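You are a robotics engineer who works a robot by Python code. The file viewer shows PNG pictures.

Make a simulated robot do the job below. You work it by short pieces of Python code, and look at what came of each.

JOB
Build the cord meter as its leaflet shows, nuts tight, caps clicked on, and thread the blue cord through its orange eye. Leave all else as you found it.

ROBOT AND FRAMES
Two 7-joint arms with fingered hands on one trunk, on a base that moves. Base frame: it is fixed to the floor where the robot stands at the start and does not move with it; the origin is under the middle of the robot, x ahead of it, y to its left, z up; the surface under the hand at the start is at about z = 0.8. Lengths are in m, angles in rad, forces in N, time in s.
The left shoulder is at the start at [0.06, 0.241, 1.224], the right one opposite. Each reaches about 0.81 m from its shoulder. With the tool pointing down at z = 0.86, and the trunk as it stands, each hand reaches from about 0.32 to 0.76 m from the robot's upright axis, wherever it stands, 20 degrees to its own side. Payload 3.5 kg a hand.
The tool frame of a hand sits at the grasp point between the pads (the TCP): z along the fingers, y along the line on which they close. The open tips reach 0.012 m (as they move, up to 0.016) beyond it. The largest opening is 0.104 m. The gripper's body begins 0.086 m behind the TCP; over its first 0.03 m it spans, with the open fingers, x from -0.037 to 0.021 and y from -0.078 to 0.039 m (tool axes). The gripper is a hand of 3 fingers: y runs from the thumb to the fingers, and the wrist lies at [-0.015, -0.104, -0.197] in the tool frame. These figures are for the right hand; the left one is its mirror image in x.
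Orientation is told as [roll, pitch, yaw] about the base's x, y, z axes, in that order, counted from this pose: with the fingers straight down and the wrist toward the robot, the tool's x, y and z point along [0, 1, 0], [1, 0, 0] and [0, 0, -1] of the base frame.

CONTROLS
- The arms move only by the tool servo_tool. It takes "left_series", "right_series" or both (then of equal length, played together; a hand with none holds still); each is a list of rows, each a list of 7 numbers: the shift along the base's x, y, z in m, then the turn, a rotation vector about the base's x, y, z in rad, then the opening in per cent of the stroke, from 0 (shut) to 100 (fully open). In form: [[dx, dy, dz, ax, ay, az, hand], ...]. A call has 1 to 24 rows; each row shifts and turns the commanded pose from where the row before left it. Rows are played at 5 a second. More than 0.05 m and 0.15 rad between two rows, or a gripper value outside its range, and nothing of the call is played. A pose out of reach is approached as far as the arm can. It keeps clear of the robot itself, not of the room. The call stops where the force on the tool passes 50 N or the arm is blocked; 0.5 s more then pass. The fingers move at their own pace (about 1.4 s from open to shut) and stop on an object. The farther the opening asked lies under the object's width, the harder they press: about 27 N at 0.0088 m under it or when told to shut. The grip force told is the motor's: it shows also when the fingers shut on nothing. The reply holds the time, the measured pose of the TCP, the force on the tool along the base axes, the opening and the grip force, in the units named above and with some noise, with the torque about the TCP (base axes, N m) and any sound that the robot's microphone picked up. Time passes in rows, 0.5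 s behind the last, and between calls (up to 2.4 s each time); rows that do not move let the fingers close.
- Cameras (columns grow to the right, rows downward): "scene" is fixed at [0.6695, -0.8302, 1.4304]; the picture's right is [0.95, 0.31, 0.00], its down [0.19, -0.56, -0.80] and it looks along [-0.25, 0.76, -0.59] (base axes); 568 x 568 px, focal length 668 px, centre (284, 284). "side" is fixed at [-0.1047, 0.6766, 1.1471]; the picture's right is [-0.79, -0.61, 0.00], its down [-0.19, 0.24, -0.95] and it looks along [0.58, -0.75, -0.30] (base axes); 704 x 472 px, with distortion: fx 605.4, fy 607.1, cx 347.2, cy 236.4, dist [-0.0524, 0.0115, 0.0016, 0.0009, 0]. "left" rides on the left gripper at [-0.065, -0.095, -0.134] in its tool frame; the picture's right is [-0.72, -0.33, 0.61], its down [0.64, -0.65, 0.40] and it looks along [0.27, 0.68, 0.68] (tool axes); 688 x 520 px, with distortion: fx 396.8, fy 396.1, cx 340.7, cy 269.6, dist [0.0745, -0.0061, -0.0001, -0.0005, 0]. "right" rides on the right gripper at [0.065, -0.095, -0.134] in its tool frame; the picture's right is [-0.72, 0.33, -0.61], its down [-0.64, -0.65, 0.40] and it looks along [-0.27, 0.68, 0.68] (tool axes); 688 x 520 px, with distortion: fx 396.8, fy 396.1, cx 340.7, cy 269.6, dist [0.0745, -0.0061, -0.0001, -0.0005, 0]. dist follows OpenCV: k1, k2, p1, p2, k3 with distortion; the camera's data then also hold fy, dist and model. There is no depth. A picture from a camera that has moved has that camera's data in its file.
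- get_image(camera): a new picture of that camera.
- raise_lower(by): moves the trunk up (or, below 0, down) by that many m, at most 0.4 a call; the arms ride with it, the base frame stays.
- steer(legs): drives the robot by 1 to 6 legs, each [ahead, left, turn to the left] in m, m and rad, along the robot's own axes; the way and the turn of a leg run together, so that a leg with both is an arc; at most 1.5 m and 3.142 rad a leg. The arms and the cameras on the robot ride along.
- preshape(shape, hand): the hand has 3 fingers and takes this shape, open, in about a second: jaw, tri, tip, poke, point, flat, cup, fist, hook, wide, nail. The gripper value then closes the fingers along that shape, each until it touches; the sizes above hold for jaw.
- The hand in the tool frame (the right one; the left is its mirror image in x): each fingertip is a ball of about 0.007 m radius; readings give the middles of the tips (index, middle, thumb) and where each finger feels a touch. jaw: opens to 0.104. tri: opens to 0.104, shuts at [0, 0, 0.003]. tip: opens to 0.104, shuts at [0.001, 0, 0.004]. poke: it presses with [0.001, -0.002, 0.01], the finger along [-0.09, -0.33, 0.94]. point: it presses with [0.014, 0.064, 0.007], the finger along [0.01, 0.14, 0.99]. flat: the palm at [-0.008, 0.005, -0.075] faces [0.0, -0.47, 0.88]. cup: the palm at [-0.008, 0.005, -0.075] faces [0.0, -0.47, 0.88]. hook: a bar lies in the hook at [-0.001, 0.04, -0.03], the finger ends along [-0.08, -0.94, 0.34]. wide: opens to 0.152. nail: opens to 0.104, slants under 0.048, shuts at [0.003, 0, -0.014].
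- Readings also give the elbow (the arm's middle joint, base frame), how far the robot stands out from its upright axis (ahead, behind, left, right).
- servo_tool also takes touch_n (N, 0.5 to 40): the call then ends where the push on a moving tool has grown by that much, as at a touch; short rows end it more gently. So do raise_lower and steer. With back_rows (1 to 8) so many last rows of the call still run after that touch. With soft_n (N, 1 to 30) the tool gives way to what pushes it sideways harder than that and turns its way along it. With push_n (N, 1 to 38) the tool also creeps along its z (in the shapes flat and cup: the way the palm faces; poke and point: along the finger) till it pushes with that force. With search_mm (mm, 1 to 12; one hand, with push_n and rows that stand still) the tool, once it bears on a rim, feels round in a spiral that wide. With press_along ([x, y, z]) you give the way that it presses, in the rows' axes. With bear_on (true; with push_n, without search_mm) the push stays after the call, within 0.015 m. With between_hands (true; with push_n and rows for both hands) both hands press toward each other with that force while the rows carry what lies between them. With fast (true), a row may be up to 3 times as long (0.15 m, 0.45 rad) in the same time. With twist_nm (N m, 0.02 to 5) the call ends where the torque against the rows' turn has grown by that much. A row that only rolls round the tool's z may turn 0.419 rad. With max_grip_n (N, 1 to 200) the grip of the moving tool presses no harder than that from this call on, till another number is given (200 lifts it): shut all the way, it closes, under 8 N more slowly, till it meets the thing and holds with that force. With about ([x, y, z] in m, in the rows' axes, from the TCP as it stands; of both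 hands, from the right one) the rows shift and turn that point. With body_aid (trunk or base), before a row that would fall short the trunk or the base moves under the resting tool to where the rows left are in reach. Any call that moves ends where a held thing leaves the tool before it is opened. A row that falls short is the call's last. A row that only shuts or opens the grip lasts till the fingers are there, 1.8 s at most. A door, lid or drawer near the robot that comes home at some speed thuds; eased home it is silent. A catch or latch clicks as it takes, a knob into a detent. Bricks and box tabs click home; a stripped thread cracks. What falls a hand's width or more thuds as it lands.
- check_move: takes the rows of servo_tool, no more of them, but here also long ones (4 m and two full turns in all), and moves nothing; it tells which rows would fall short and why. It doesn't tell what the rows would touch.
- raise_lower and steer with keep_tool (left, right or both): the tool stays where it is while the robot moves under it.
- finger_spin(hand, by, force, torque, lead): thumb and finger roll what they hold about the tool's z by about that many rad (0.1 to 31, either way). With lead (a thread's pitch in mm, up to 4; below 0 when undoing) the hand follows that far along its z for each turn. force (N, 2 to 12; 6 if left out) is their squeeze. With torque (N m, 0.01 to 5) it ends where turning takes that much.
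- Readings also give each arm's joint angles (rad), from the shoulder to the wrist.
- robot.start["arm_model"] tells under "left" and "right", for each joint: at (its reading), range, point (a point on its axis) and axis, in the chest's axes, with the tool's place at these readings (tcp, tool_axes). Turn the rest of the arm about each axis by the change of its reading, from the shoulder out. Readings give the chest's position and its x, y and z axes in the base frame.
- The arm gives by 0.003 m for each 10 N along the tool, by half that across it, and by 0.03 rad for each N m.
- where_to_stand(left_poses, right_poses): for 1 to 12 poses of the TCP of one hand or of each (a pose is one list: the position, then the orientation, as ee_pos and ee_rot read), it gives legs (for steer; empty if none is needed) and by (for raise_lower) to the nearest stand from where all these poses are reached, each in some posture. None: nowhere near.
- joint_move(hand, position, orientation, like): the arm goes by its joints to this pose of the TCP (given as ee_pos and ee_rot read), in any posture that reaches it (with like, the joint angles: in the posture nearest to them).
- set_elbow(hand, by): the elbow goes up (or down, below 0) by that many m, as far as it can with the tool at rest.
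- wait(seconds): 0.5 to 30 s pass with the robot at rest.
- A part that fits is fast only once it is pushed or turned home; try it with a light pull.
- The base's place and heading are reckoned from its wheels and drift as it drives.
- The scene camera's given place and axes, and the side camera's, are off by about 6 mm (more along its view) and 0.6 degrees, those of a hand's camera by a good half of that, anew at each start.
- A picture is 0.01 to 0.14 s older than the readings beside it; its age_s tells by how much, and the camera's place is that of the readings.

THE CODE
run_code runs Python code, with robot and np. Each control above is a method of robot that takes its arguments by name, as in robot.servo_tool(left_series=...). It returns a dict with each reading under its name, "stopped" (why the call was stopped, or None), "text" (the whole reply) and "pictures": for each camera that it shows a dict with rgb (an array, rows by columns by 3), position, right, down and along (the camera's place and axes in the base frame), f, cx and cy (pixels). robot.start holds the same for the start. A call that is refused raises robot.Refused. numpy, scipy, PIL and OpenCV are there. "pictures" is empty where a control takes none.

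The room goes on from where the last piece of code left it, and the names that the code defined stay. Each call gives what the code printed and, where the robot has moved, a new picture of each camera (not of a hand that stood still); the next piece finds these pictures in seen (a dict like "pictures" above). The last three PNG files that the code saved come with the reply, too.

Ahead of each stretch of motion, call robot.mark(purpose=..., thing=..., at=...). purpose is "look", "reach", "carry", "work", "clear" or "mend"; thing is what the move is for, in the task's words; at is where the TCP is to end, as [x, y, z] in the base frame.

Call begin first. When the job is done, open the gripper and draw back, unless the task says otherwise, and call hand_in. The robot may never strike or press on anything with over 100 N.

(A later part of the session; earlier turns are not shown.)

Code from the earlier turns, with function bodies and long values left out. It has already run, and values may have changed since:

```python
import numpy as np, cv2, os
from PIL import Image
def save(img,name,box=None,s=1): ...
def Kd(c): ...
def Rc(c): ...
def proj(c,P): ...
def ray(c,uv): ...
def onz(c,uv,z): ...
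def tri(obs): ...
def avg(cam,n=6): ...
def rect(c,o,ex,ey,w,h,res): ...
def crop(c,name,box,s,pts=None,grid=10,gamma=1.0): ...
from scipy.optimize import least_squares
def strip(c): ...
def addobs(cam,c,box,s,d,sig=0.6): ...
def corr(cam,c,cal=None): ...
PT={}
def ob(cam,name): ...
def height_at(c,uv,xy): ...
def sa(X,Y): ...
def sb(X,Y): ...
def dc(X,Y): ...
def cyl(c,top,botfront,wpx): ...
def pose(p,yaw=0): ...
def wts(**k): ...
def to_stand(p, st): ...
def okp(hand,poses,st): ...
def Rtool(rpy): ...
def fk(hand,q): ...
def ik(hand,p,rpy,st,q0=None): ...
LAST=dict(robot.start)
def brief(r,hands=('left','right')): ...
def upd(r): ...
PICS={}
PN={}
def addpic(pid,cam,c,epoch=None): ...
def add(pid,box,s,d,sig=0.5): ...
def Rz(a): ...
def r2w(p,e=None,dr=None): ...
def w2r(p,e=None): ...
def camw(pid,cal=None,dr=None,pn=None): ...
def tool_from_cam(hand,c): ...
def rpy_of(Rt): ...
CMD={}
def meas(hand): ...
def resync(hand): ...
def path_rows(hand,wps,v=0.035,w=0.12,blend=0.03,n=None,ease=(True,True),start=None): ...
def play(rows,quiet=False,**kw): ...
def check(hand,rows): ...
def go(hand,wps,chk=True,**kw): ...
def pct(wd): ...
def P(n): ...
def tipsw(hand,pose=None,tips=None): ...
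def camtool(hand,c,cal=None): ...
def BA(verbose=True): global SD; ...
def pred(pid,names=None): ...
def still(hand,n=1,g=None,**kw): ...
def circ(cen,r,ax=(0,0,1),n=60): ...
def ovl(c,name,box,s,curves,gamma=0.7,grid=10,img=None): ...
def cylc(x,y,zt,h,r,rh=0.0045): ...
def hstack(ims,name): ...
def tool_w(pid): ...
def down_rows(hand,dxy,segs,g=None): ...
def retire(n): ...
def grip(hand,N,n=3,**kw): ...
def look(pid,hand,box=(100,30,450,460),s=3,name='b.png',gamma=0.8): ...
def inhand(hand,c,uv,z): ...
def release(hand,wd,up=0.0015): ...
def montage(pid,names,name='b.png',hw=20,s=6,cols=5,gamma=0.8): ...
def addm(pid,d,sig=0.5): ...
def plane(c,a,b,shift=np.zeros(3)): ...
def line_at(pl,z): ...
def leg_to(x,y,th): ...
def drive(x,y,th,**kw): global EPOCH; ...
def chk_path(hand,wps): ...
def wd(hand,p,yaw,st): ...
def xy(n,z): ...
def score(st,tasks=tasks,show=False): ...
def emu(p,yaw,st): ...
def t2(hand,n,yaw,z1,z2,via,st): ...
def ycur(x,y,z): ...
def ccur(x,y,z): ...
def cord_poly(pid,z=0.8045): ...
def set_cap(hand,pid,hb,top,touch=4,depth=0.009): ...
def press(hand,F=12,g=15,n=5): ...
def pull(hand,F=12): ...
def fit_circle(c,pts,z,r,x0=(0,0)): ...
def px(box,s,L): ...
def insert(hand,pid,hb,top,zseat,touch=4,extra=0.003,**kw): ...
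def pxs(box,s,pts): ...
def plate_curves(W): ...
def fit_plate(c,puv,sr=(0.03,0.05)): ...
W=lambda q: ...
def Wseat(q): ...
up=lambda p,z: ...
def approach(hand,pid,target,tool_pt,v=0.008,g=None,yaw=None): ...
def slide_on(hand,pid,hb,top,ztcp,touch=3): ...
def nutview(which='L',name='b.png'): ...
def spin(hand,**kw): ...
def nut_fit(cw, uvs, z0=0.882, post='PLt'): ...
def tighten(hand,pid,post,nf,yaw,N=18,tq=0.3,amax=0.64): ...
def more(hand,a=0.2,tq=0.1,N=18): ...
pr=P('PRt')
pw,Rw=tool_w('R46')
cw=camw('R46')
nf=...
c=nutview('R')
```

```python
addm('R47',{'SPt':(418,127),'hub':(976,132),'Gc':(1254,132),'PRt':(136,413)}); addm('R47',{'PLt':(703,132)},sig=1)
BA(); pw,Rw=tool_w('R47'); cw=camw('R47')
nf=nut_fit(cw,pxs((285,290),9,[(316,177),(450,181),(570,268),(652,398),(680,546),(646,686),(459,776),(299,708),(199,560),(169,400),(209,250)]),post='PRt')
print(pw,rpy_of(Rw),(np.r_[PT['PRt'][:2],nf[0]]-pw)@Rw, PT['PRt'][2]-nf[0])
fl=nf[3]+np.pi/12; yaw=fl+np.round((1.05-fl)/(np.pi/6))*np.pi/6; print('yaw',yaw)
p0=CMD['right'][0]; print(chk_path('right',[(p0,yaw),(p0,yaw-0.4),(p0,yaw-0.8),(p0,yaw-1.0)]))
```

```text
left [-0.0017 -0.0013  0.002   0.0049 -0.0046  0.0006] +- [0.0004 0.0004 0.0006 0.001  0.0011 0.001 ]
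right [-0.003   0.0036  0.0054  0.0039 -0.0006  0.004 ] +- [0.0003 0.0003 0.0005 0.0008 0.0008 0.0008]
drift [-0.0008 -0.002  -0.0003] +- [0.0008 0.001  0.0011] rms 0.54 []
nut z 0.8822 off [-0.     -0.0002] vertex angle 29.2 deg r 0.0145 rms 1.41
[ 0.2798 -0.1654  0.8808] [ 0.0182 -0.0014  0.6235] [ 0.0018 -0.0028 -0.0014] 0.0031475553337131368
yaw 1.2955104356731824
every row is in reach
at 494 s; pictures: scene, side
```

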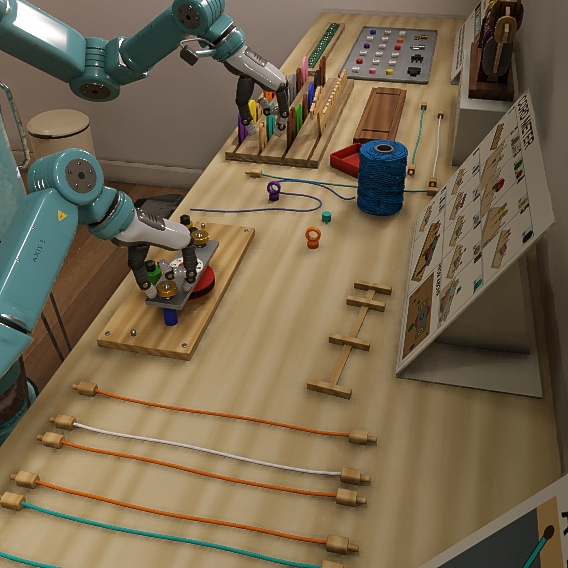

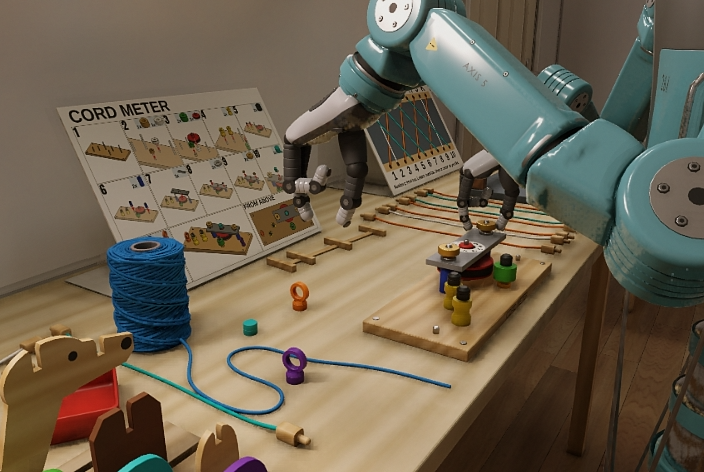

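```python
yaw=0.772; t=chk_path('right',[(p0,yaw),(p0,yaw-0.4),(p0,yaw-0.8)]); print(t)
if not t.startswith('every'): yaw=1.2955
r,c1,c2=tighten('right','R47','PRt',nf,yaw,N=26,tq=0.46,amax=0.72)
```

```text
every row is in reach
move [-0.003  -0.0001  0.0006]
  >> right joints allow a turn about the tool's z of: [0.873, -4.538]
right t=497.1 cmd [ 0.2776 -0.1627  0.8813] cam [ 0.2776 -0.162   0.8807] ee [ 0.2765 -0.1634  0.8799] rpy [0.005 0.002 0.775] F [-2.3, 3.0, -0.1] T [0.05, 0.02, 0.01] w 0.0226 gf 19.9
  >> right joints allow a turn about the tool's z of: [0.873, -4.538]
[[0.0006, 0.018, 0.0038], [-0.0085, -0.0031, -0.0554], [0.0009, -0.0198, 0.0036]] [[-0.001, 0.0138, 0.0044], None, [-0.0016, -0.0164, 0.0037]]
right t=502.2 cmd [ 0.2776 -0.1627  0.8813] cam [ 0.2778 -0.1627  0.8811] ee [ 0.2762 -0.1624  0.8792] rpy [0.006 0.    0.06 ] F [2.3, 0.2, 1.0] T [-0.01, -0.04, 0.36] w 0.0203 gf 25.4
  >> right joints allow a turn about the tool's z of: [0.175, -5.236]
turned 0.714 [[0.0019, 0.0155, 0.0034], [-0.0085, -0.0035, -0.0571], [-0.0022, -0.0191, 0.0008]] [[0.0014, 0.0124, 0.0037], None, [-0.0008, -0.015, 0.002]] None
at 502 s; pictures: scene, right, side, a.png
```

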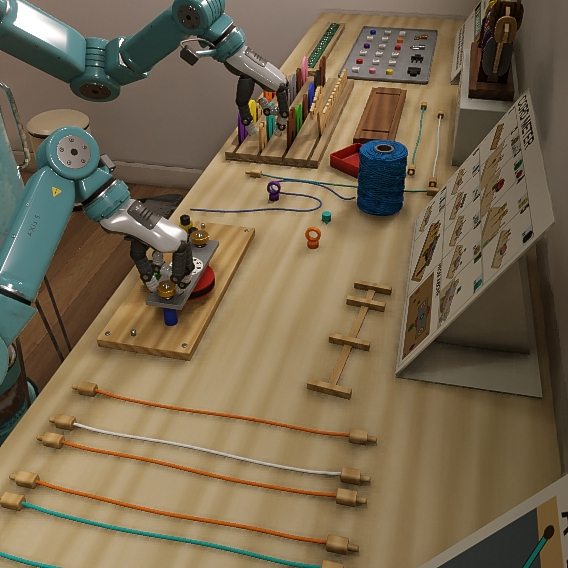

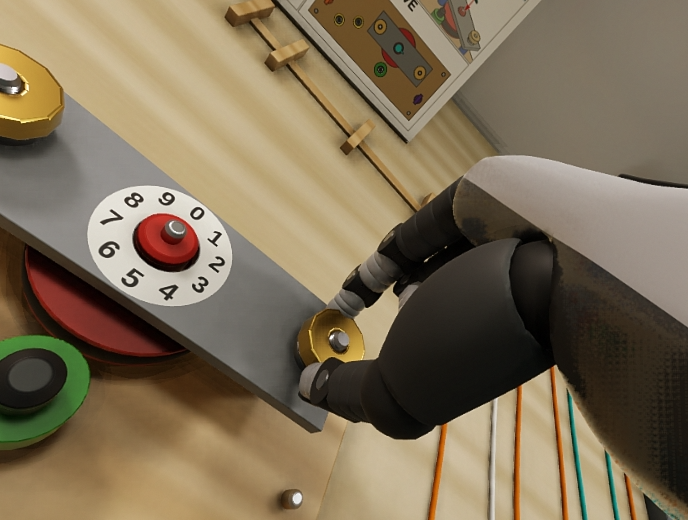

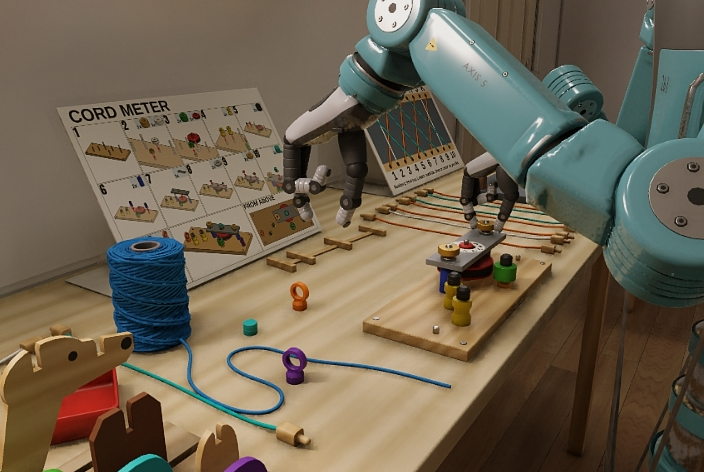

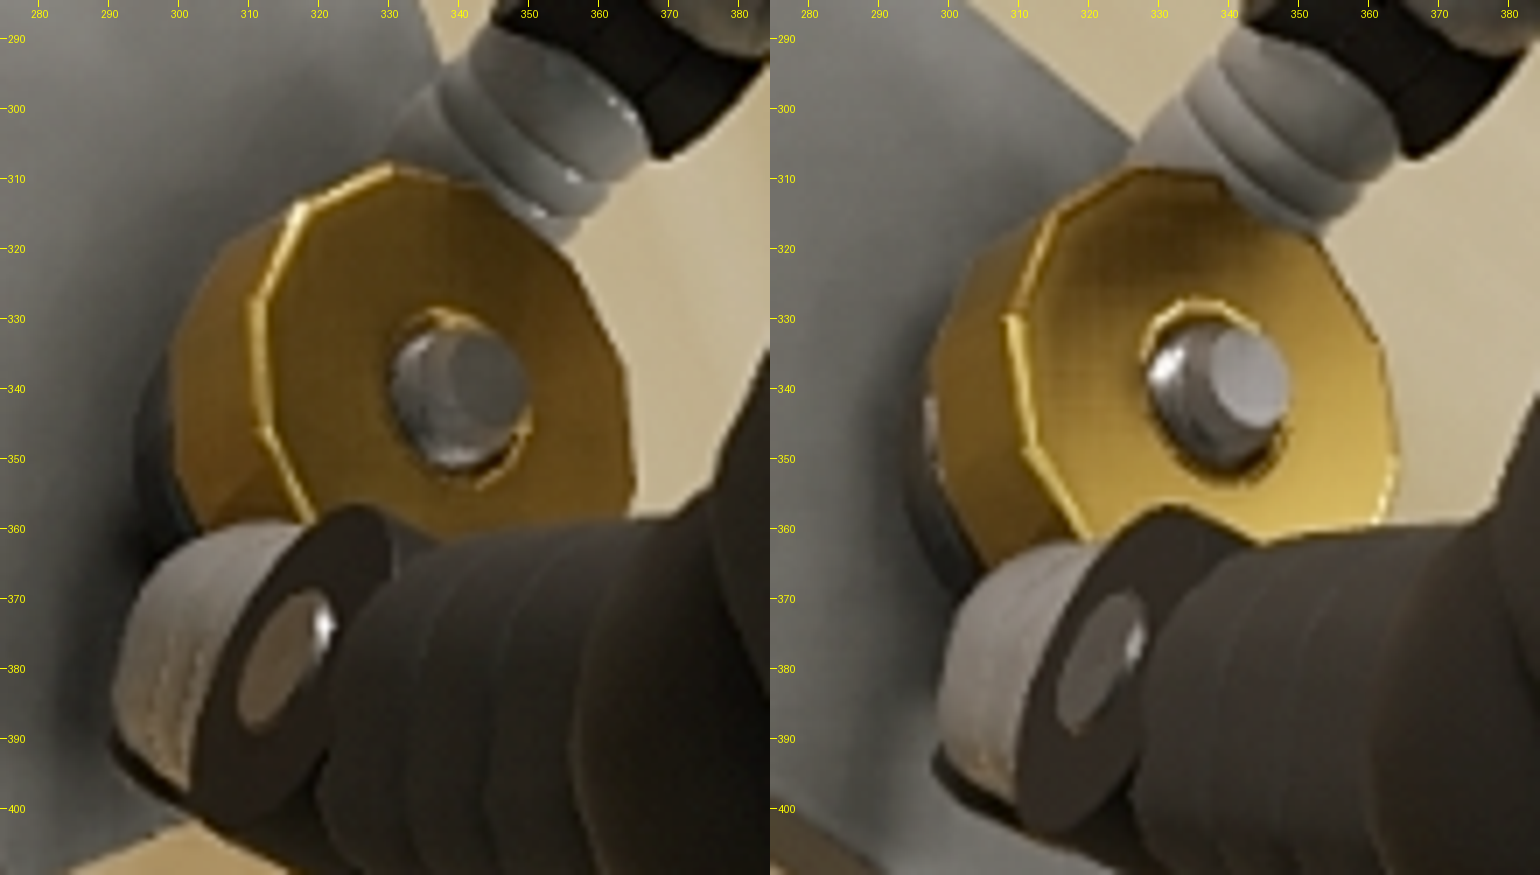

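```python
crop(PICS['R47']['c'],'a.png',(140,20,240,120),9,gamma=1.3)
crop(PICS['R46']['c'],'b.png',(340,120,410,190),12,gamma=1.3)
print(LAST['right_joint angles'])
```

```text
[0.178, 0.216, -0.794, 2.36, -0.45, -1.988, 1.016]
at 502 s; pictures: a.png, b.png
```

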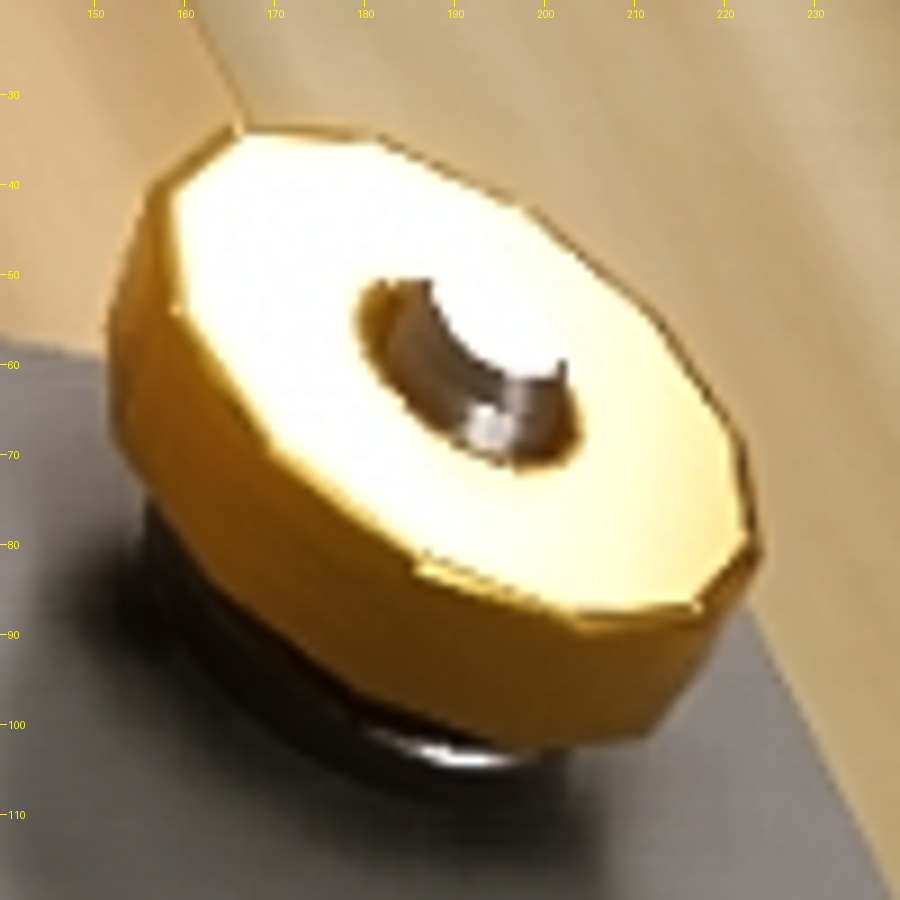

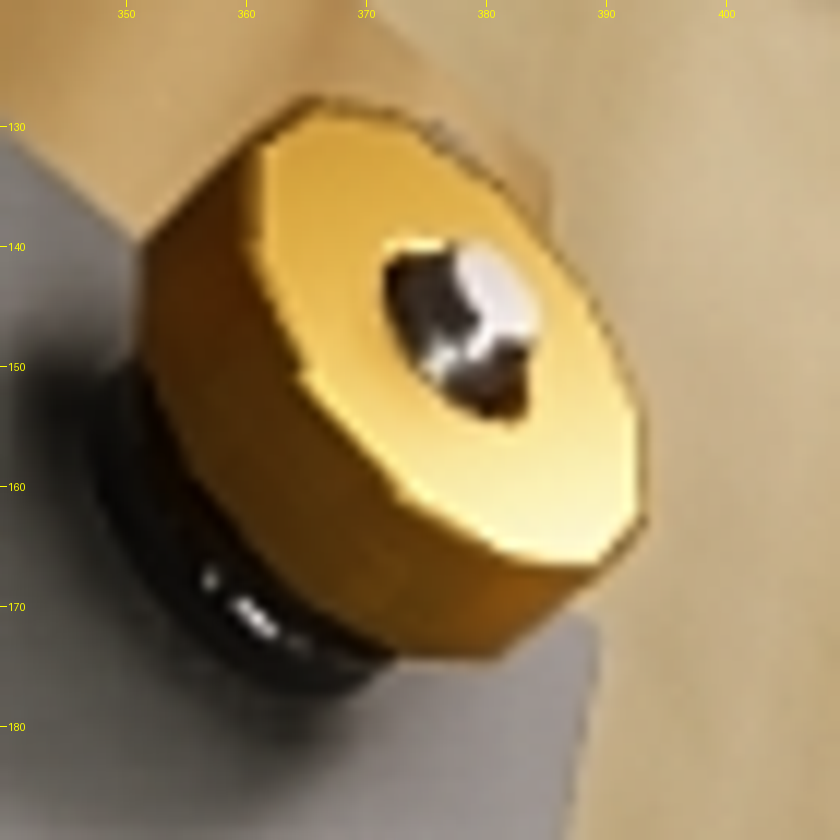

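```python
_=nut_fit(camw('R47'),pxs((140,20),9,[(240,131),(374,140),(523,209),(650,312),(733,432),(750,535),(698,607),(582,616),(428,560),(275,450),(180,310),(168,197)]),post='PLt')
addpic('R48','right',c2); montage('R48',['SPt','PLt','hub','Gc','PRt','lBR'],name='c.png',hw=20,s=7,cols=6)
def hand_angle(c,pts,box=(275,285),s=7,z=-0.001):
    V=onz(camtool('right',c),pxs(box,s,pts),z)[:,:2]
    s_=least_squares(lambda v:np.linalg.norm(V-v,axis=1)-0.0146,[0,0]); q=V-s_.x
    a=np.angle(np.mean(np.exp(12j*np.arctan2(q[:,1],q[:,0]))))/12; yaw=rpy_of(tool_from_cam('right',c)[1])[2]
    print('centre',s_.x,'tool angle',np.degrees(a)%30,'world',np.degrees(yaw+np.pi/2-a)%30,'yaw',np.degrees(yaw))
hand_angle(c1,[(390,170),(300,208),(257,305),(264,430),(568,258),(622,368),(635,490)])
hand_angle(c2,[(368,168),(284,218),(243,318),(260,452),(545,235),(610,342),(627,460)])
print('left nut during tightening (right-hand crops of the three steps):')
for pts,yaw in [([(383,165),(298,205),(253,300),(252,425),(613,365),(625,475)],2.691),([(375,160),(282,205),(240,318),(255,432),(612,357),(622,470)],2.063),([(378,170),(290,212),(247,330),(272,455),(612,348),(628,460)],1.864),([(345,165),(270,230),(240,358),(525,220),(592,305),(625,410)],1.549)]:
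    V=onz(camtool('right',c),pxs((275,285),7,pts),-0.001)[:,:2]; s_=least_squares(lambda v:np.linalg.norm(V-v,axis=1)-0.0146,[0,0]); q=V-s_.x
    a=np.angle(np.mean(np.exp(12j*np.arctan2(q[:,1],q[:,0]))))/12; print(round(np.degrees(yaw),1),round(np.degrees(a)%30,1),round(np.degrees(yaw+np.pi/2-a)%30,1))
```

```text
nut z 0.8822 off [ 0.0001 -0.0001] vertex angle 1.2 deg r 0.0142 rms 0.54
centre [-0.0009 -0.0004] tool angle 14.88246817381152 world 29.543503429218305 yaw 44.42597160302982
centre [-0.0003 -0.0006] tool angle 9.492677795315656 world 23.94589945128054 yaw 3.438577246596188
left nut during tightening (right-hand crops of the three steps):
154.2 15.3 18.9
118.2 12.5 15.7
106.8 10.0 6.8
88.8 1.4 27.3
at 502 s; pictures: c.png
```

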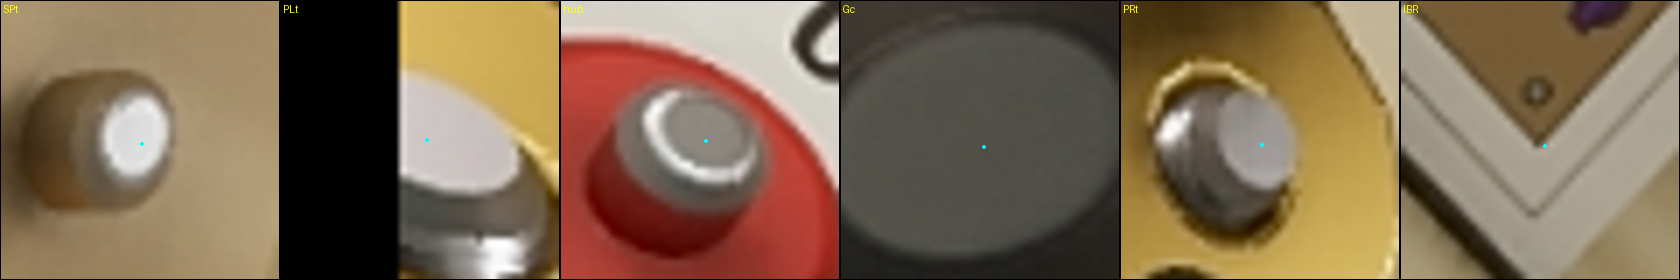

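```python
yaw=np.radians(23.9+15); p0=CMD['right'][0].copy()
r=play({'right':[[0,0,0,0,0,0.03,pct(0.034)],[0,0,0,0,0,0.08,pct(0.037)]]+[[0,0,0,0,0,(yaw-0.052-0.11)/4,pct(0.037)]]*4},quiet=True); print(r['right_ee_rot'],r.get('right_touch'))
c=avg('right',3); crop(c,'b.png',(275,285,385,410),7,gamma=0.8)
r=grip('right',27,n=2)
r=more('right',0.56,0.48,N=27)
```

```text
>> right joints allow a turn about the tool's z of: [0.873, -4.712]
[-0.003, 0.002, 0.682] None
right t=505.5 cmd [ 0.2776 -0.1627  0.8813] cam [ 0.2783 -0.1623  0.8811] ee [ 0.2764 -0.1629  0.8792] rpy [-0.003  0.001  0.677] F [0.3, -3.2, -0.6] T [0.0, -0.01, 0.0] w 0.0235 gf 14.6
  >> right joints allow a turn about the tool's z of: [0.873, -4.712]
[[0.0048, 0.0169, 0.0039], [-0.0083, -0.0045, -0.0554], [-0.001, -0.0199, 0.003]] [[0.0028, 0.0125, 0.0036], None, [0.0013, -0.0159, 0.0031]]
right t=510.4 cmd [ 0.2776 -0.1627  0.8813] cam [ 0.282  -0.157   0.8814] ee [ 0.282  -0.1558  0.8796] rpy [ 0.005 -0.005  0.126] F [12.5, 19.4, -5.5] T [0.03, 0.03, 0.16] w 0.0177 gf 27.2
  >> right joints allow a turn about the tool's z of: [0.349, -5.236]
turned 0.556 [[0.0022, 0.0087, 0.0018], [-0.0079, -0.0023, -0.0592], [0.0116, 0.0075, -0.0079]] [[0.0019, 0.0081, 0.0007], None, None] None
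at 510 s; pictures: scene, right, side, b.png, a.png
```

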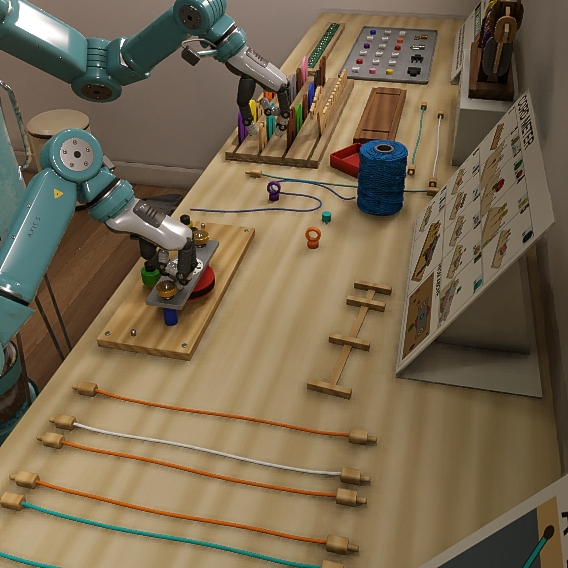

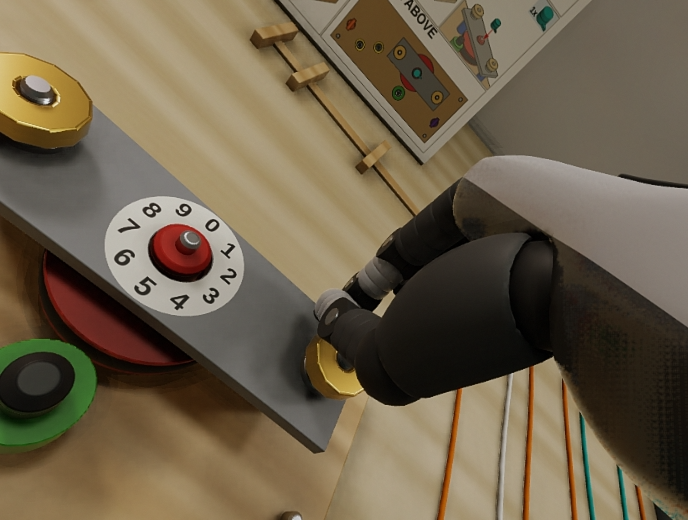

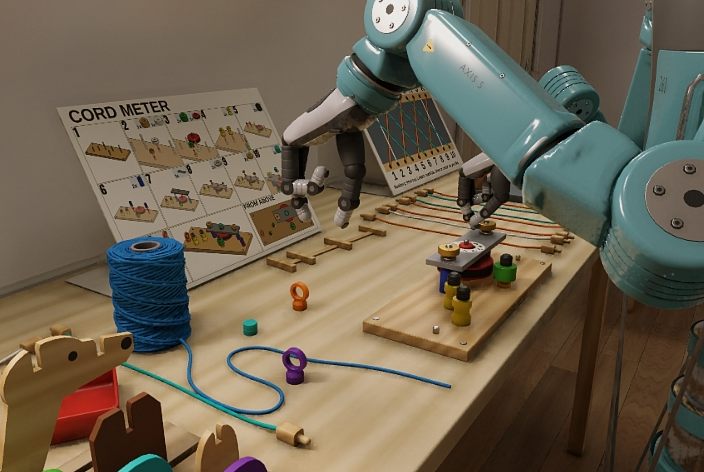

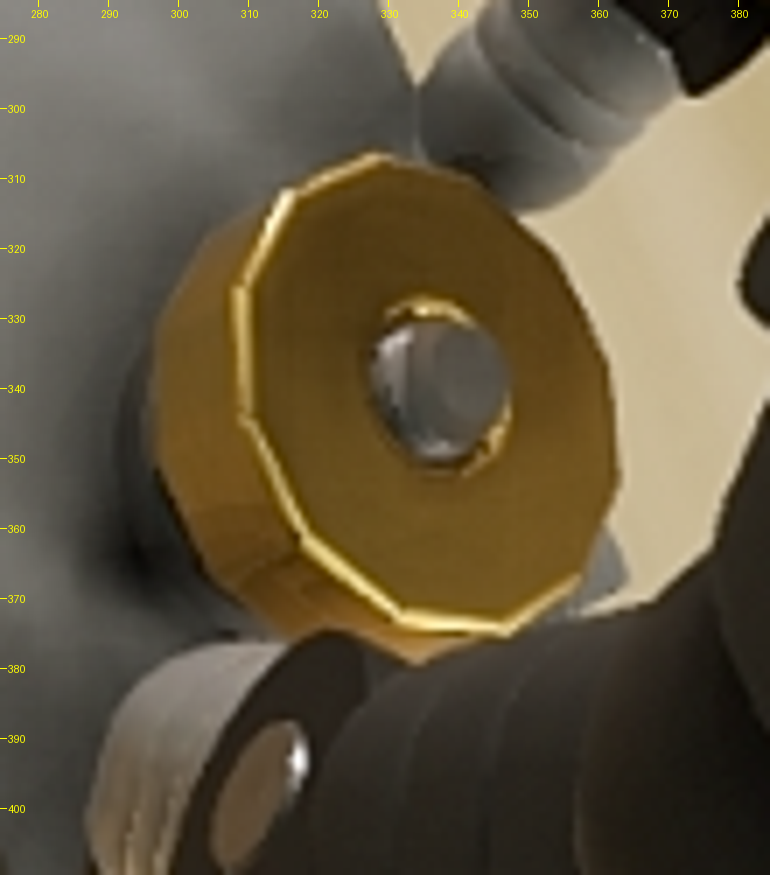

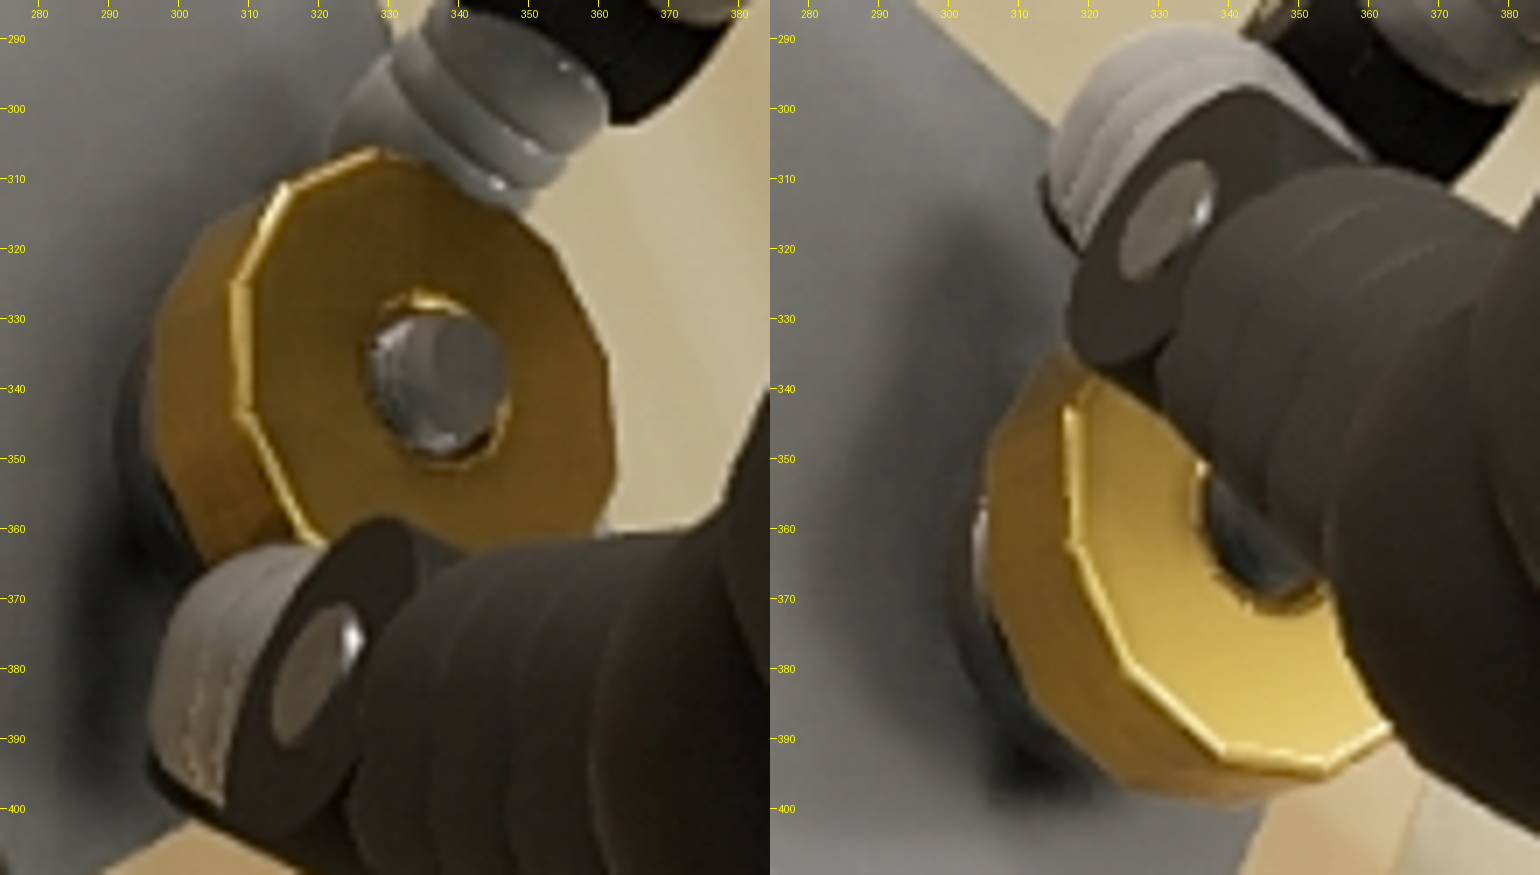

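```python
p0=CMD['right'][0].copy()
robot.mark(purpose='mend',thing='brass nut',at=[float(p0[0]),float(p0[1]),0.895])
r=play({'right':[[0.001,0,0,0,0,0,pct(0.024)],[0.001,0,0.004,0,0,0,pct(0.028)],[0,0,0.006,0,0,0,pct(0.037)],[0,0,0.003,0,0,0,pct(0.037)]]},max_grip_n=10); print(r['right_fingertips'],r.get('right_touch'),r['robot x, y, heading'],r['chest position'],r['left_ee_pos'])
c=look('R49','right',box=(0,0,688,520),s=2,name=None); crop(c,'a.png',(265,290,375,415),7,gamma=0.8)
montage('R49',['SPt','PLt','hub','Gc','PRt','lBR','lBL','scFR'],name='c.png',hw=20,s=7,cols=4)
```

```text
right t=513.6 cmd [ 0.2796 -0.1627  0.8943] cam [ 0.2787 -0.1639  0.8956] ee [ 0.2799 -0.1632  0.893 ] rpy [0.003 0.    0.116] F [-0.7, -0.5, -0.4] T [0.02, 0.0, -0.03] w 0.0433 gf 0.2
  >> right joints allow a turn about the tool's z of: [0.175, -5.236]
[[-0.0002, 0.0247, 0.0041], [-0.0089, -0.0043, -0.0472], [-0.0027, -0.03, 0.0034]] None [-0.0844, -0.2182, 0.489] [-0.05, -0.1972, 1.2264] [0.2998, 0.1985, 0.9734]
{'cordend': [454, 474], 'lBL': [633, 70], 'lBR': [820, 283], 'lTR': [904, 198], 'Gb': [17, 796], 'Gt': [37, 746], 'PLb': [13, 399], 'PLt': [36, 189], 'PRb': [498, 764], 'PRt': [642, 697], 'SPb': [531, 1007], 'SPt': [546, 1006], 'Wb': [261, 583], 'Wt': [317, 507], 'bFR': [706, 751], 'scFR': [668, 753], 'hub': [336, 475], 'Gc': [43, 736]}
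at 514 s; pictures: scene, right, side, a.png, c.png
```

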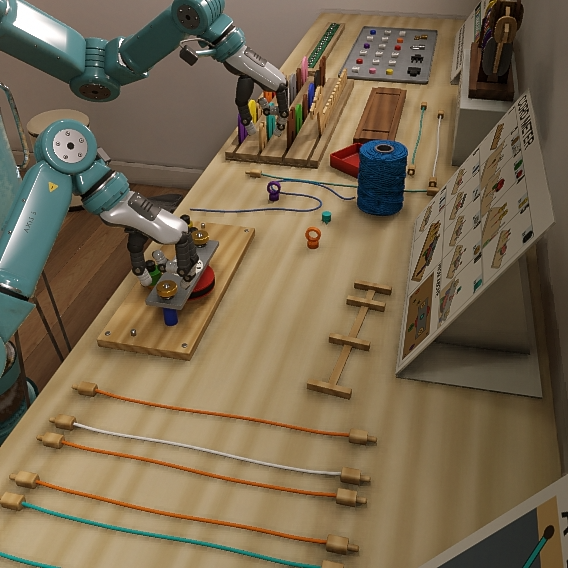

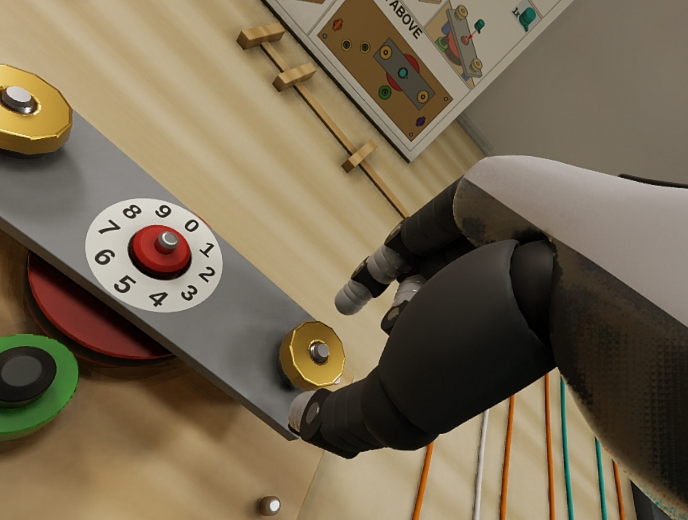

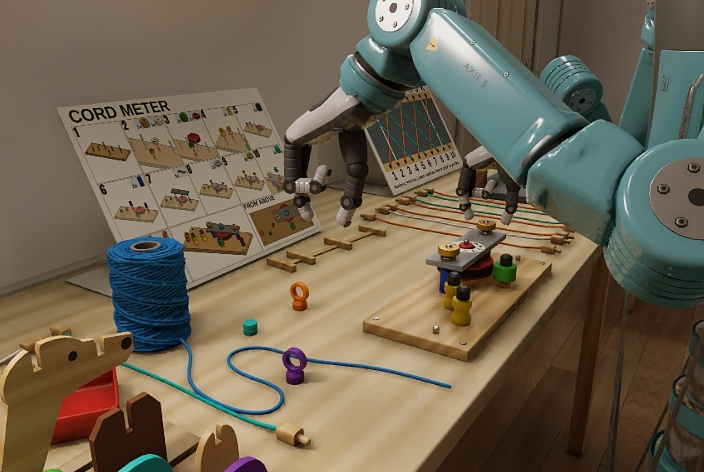

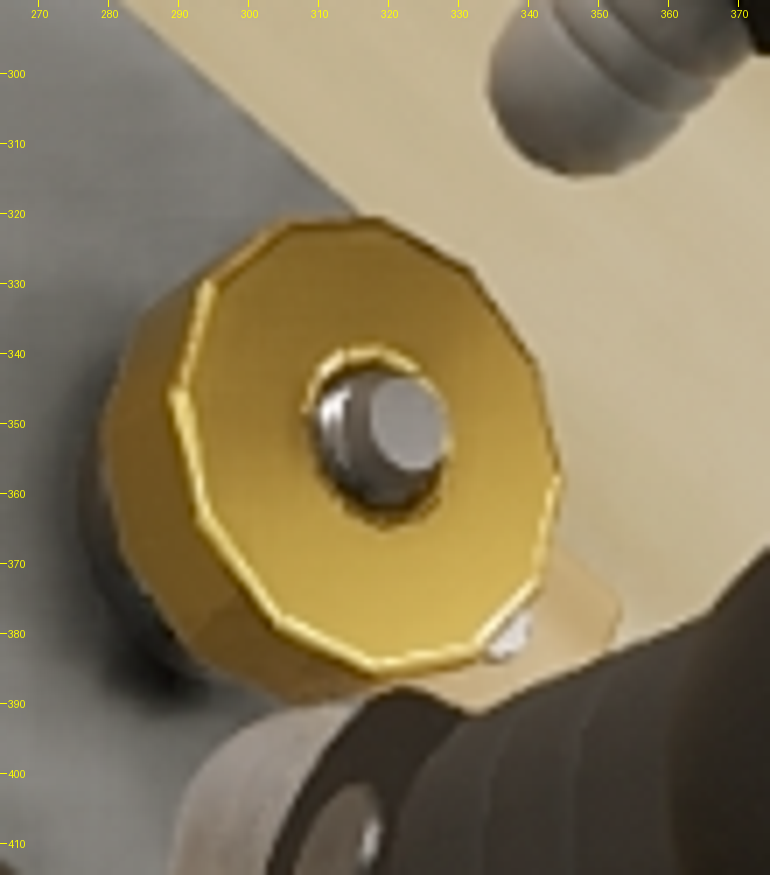

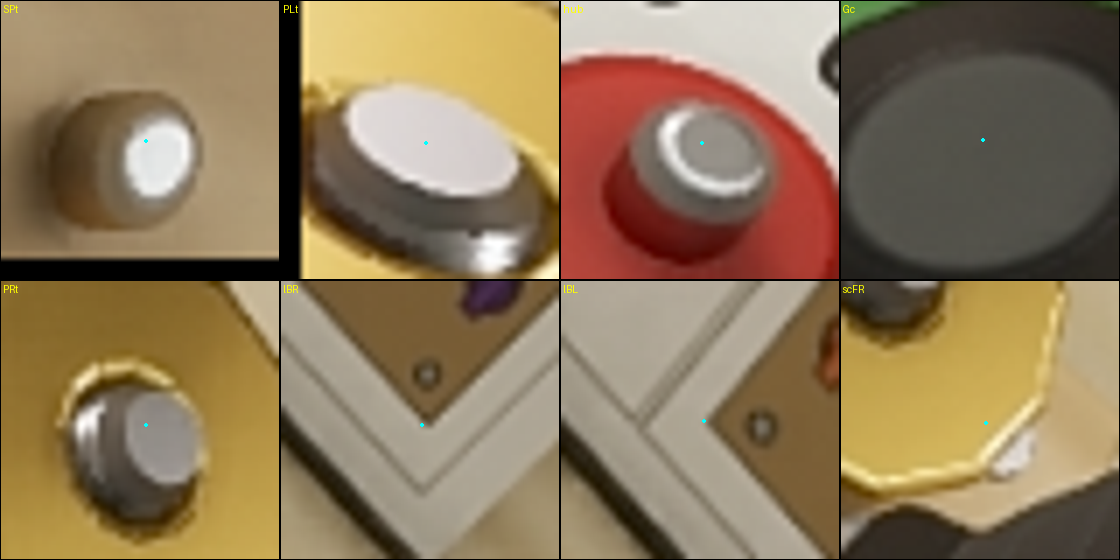

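```python
addm('R49',{'SPt':(160,158),'PLt':(434,140),'hub':(719,147),'Gc':(990,160),'PRt':(162,437),'lBR':(428,425),'lBL':(707,422)})
BA(); pw,Rw=tool_w('R49'); cw=camw('R49'); print(PN['R49'])
nf=nut_fit(cw,pxs((265,290),7,[(288,224),(381,220),(470,268),(535,365),(559,478),(535,582),(473,652),(376,668),(279,621),(204,516),(179,396),(208,286)]),post='PRt')
print(pw,rpy_of(Rw),(np.r_[PT['PRt'][:2],nf[0]]-pw)@Rw)
print(robot.start['arm_model']['right'] if False else '')
```

```text
left [-0.0018 -0.0013  0.0019  0.005  -0.0045  0.0005] +- [0.0004 0.0004 0.0006 0.001  0.0011 0.001 ]
right [-0.0031  0.0036  0.0054  0.0038 -0.0007  0.004 ] +- [0.0003 0.0003 0.0005 0.0008 0.0008 0.0008]
drift [-0.0008 -0.0019 -0.0003] +- [0.0008 0.001  0.0011] rms 0.54 []
[ 0.0004  0.0008 -0.0013 -0.0001 -0.0005 -0.0001]
nut z 0.8821 off [-0.  0.] vertex angle 2.7 deg r 0.0145 rms 0.48
[ 0.2785 -0.1652  0.8944] [ 0.0029 -0.0004  0.1161] [-0.0002 -0.0021  0.0122]
at 514 s; pictures: none, as the robot has not moved
```

```python
for pts,yaw,z in [([(380,157),(288,195),(240,290),(246,415),(308,540),(405,620),(506,630),(580,578),(620,475),(608,365)],0.682,-0.001),([(302,408),(305,540),(358,668),(456,755),(553,768)],0.126,-0.001),([(288,224),(381,220),(470,268),(535,365),(559,478),(535,582),(473,652),(376,668),(279,621),(204,516),(179,396),(208,286)],0.116,0.0122)]:
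    V=onz(camtool('right',c),pxs((275,285) if z<0 else (265,290),7,pts),z)[:,:2]; s_=least_squares(lambda v:np.linalg.norm(V-v,axis=1)-0.0145,[-0.003,-0.005]); q=V-s_.x
    A=np.arctan2(q[:,1],q[:,0]); a=np.angle(np.mean(np.exp(12j*A)))/12; print(s_.x,np.round(np.degrees(A)%30,1),round(np.degrees(yaw),1),round(np.degrees(a)%30,1),round(np.degrees(yaw+np.pi/2-a)%30,1))
```

```text
[ 0.0004 -0.0006] [17.2 15.1 15.3 15.8 14.5 14.  14.7 16.7 15.2 17. ] 39.1 15.6 23.5
[-0.0066 -0.0052] [19.2 18.7 18.5 17.2 19.1] 7.2 18.6 18.7
[-0.0001 -0.002 ] [3.9 4.2 4.1 5.1 5.3 5.1 3.6 3.8 2.9 3.7 2.5 2.3] 6.6 3.9 2.8
at 514 s; pictures: none, as the robot has not moved
```

```python
yaw=np.radians(47.8); Rn=Rtool([0,0,yaw]); tgt=np.r_[PT['PRt'][:2],nf[0]]-Rn@np.array([-0.0003,-0.0005,-0.0022]); d=tgt-pw; p0=CMD['right'][0].copy(); print(d,p0+d)
robot.mark(purpose='mend',thing='brass nut',at=[float(x) for x in p0+d])
r=go('right',[(p0+d,yaw,pct(0.040))],v=0.004,w=0.12)
if r is not None:
    r=grip('right',18,n=3)
    cA=avg('right',3); crop(cA,'b.png',(275,285,385,410),7,gamma=0.8)
```

```text
[-0.002   0.0001 -0.0144] [ 0.2776 -0.1626  0.8799]
right t=515.7 cmd [ 0.2776 -0.1626  0.8799] cam [ 0.2784 -0.1626  0.8803] ee [ 0.2783 -0.163   0.8792] rpy [0.002 0.007 0.837] F [0.2, 0.7, -0.5] T [-0.01, -0.03, 0.02] w 0.0391 gf 0.1
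  >> right joints allow a turn about the tool's z of: [1.047, -4.538]
right t=517.6 cmd [ 0.2776 -0.1626  0.8799] cam [ 0.2781 -0.1625  0.8804] ee [ 0.2779 -0.1628  0.8793] rpy [0.003 0.006 0.837] F [-0.3, 0.4, 0.6] T [0.04, 0.02, 0.01] w 0.0192 gf 18.9
  >> right joints allow a turn about the tool's z of: [1.047, -4.538]
[[0.0006, 0.0162, 0.0044], [-0.0088, -0.0029, -0.056], [-0.0007, -0.0201, 0.003]] [[-0.0004, 0.0116, 0.0037], None, [-0.0004, -0.0166, 0.0034]]
at 518 s; pictures: scene, right, side, b.png
```

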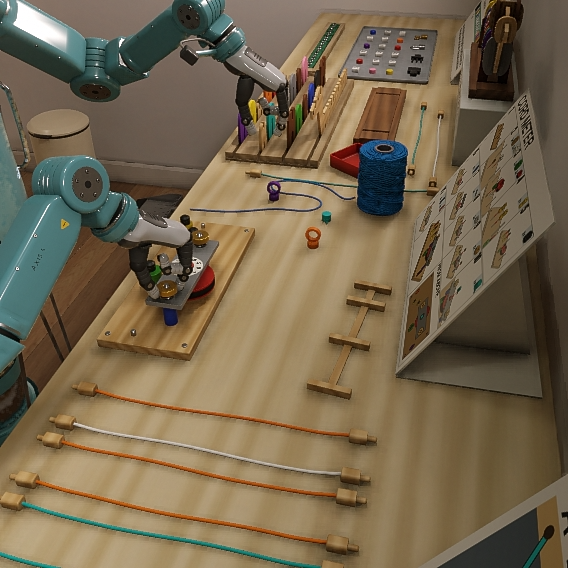

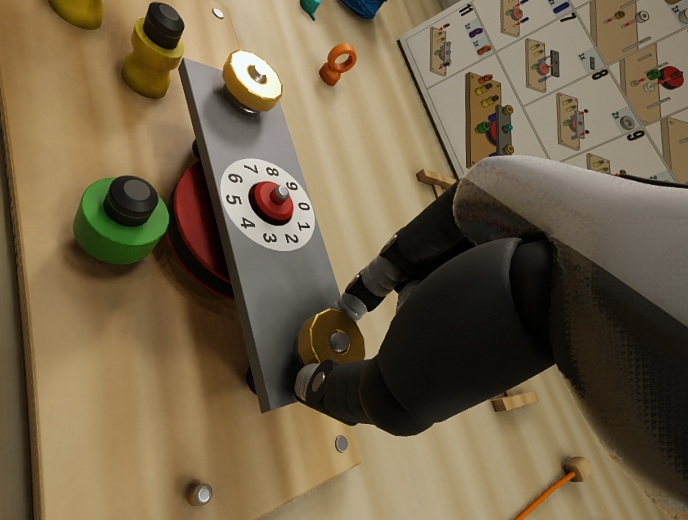

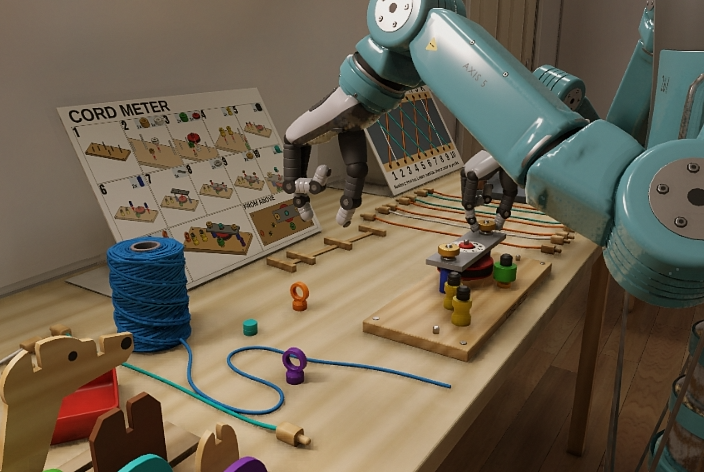

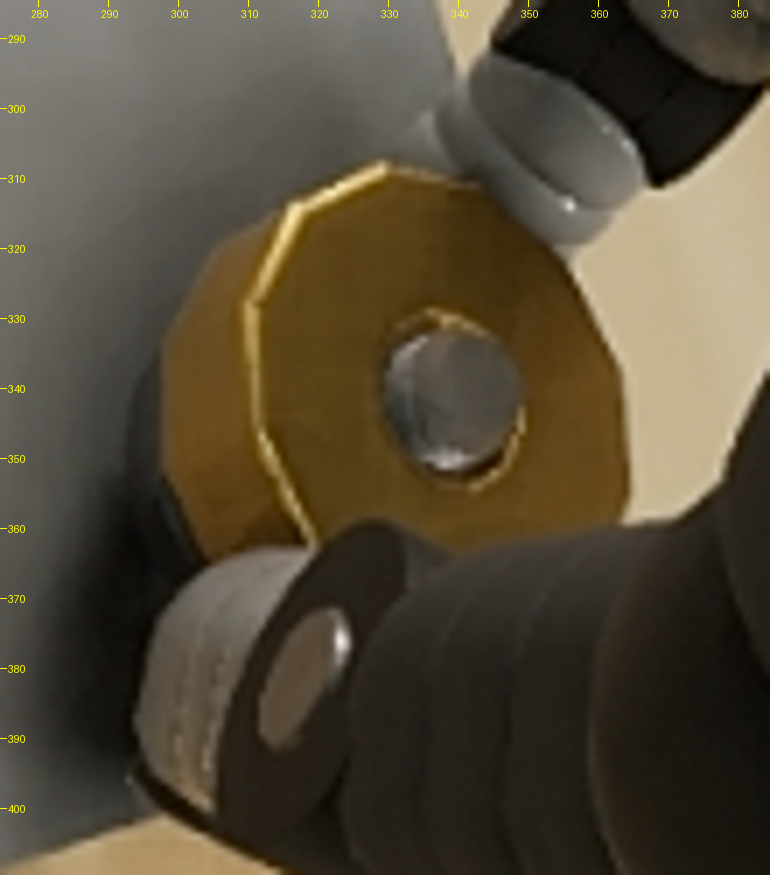

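```python
robot.mark(purpose='work',thing='brass nut',at=[float(x) for x in CMD['right'][0]])
ims=[crop(cA,None,(290,295,375,380),5,gamma=0.8,grid=0)]; CS=[cA]
for i in range(5):
    r=play({'right':[[0,0,0,0,0,-0.04,0]]*3},max_grip_n=19,quiet=True); ft=np.array(r['right_fingertips'])
    print(r['right_ee_rot'][2],'T',r['right_torque'],'F',r['right_force'],ft[0],ft[2],r.get('heard'))
    cc=avg('right',2); CS.append(cc); ims.append(crop(cc,None,(290,295,375,380),5,gamma=0.8,grid=0))
    if r['right_torque'][2]>=0.44 or ft[0][0]-ft[2][0]>0.0055: break
im=Image.new('RGB',(425*3,425*2))
for i,t in enumerate(ims): im.paste(t,(425*(i%3),425*(i//3)))
im.save('a.png')
```

```text
>> right joints allow a turn about the tool's z of: [0.873, -4.538]
0.723 T [0.04, -0.02, 0.1] F [-1.4, 1.4, -0.2] [-0.0007  0.017   0.0044] [-0.002  -0.0198  0.0041] None
  >> right joints allow a turn about the tool's z of: [0.698, -4.712]
0.604 T [0.04, 0.02, 0.14] F [-0.8, 0.9, 0.0] [-0.0007  0.017   0.0044] [-0.002  -0.0198  0.0041] None
  >> right joints allow a turn about the tool's z of: [0.698, -4.887]
0.476 T [0.05, 0.01, 0.18] F [0.6, 1.2, 0.4] [-0.0007  0.017   0.0044] [-0.002  -0.0198  0.0041] None
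  >> right joints allow a turn about the tool's z of: [0.524, -4.887]
0.367 T [0.01, -0.05, 0.2] F [0.1, 0.8, 0.2] [-0.0007  0.017   0.0044] [-0.0034 -0.0202  0.0036] None
  >> right joints allow a turn about the tool's z of: [0.349, -5.061]
0.245 T [0.01, 0.0, 0.24] F [0.3, 0.0, 0.4] [-0.0007  0.017   0.0044] [-0.0021 -0.0196  0.0031] None
at 522 s; pictures: scene, right, side, a.png
```

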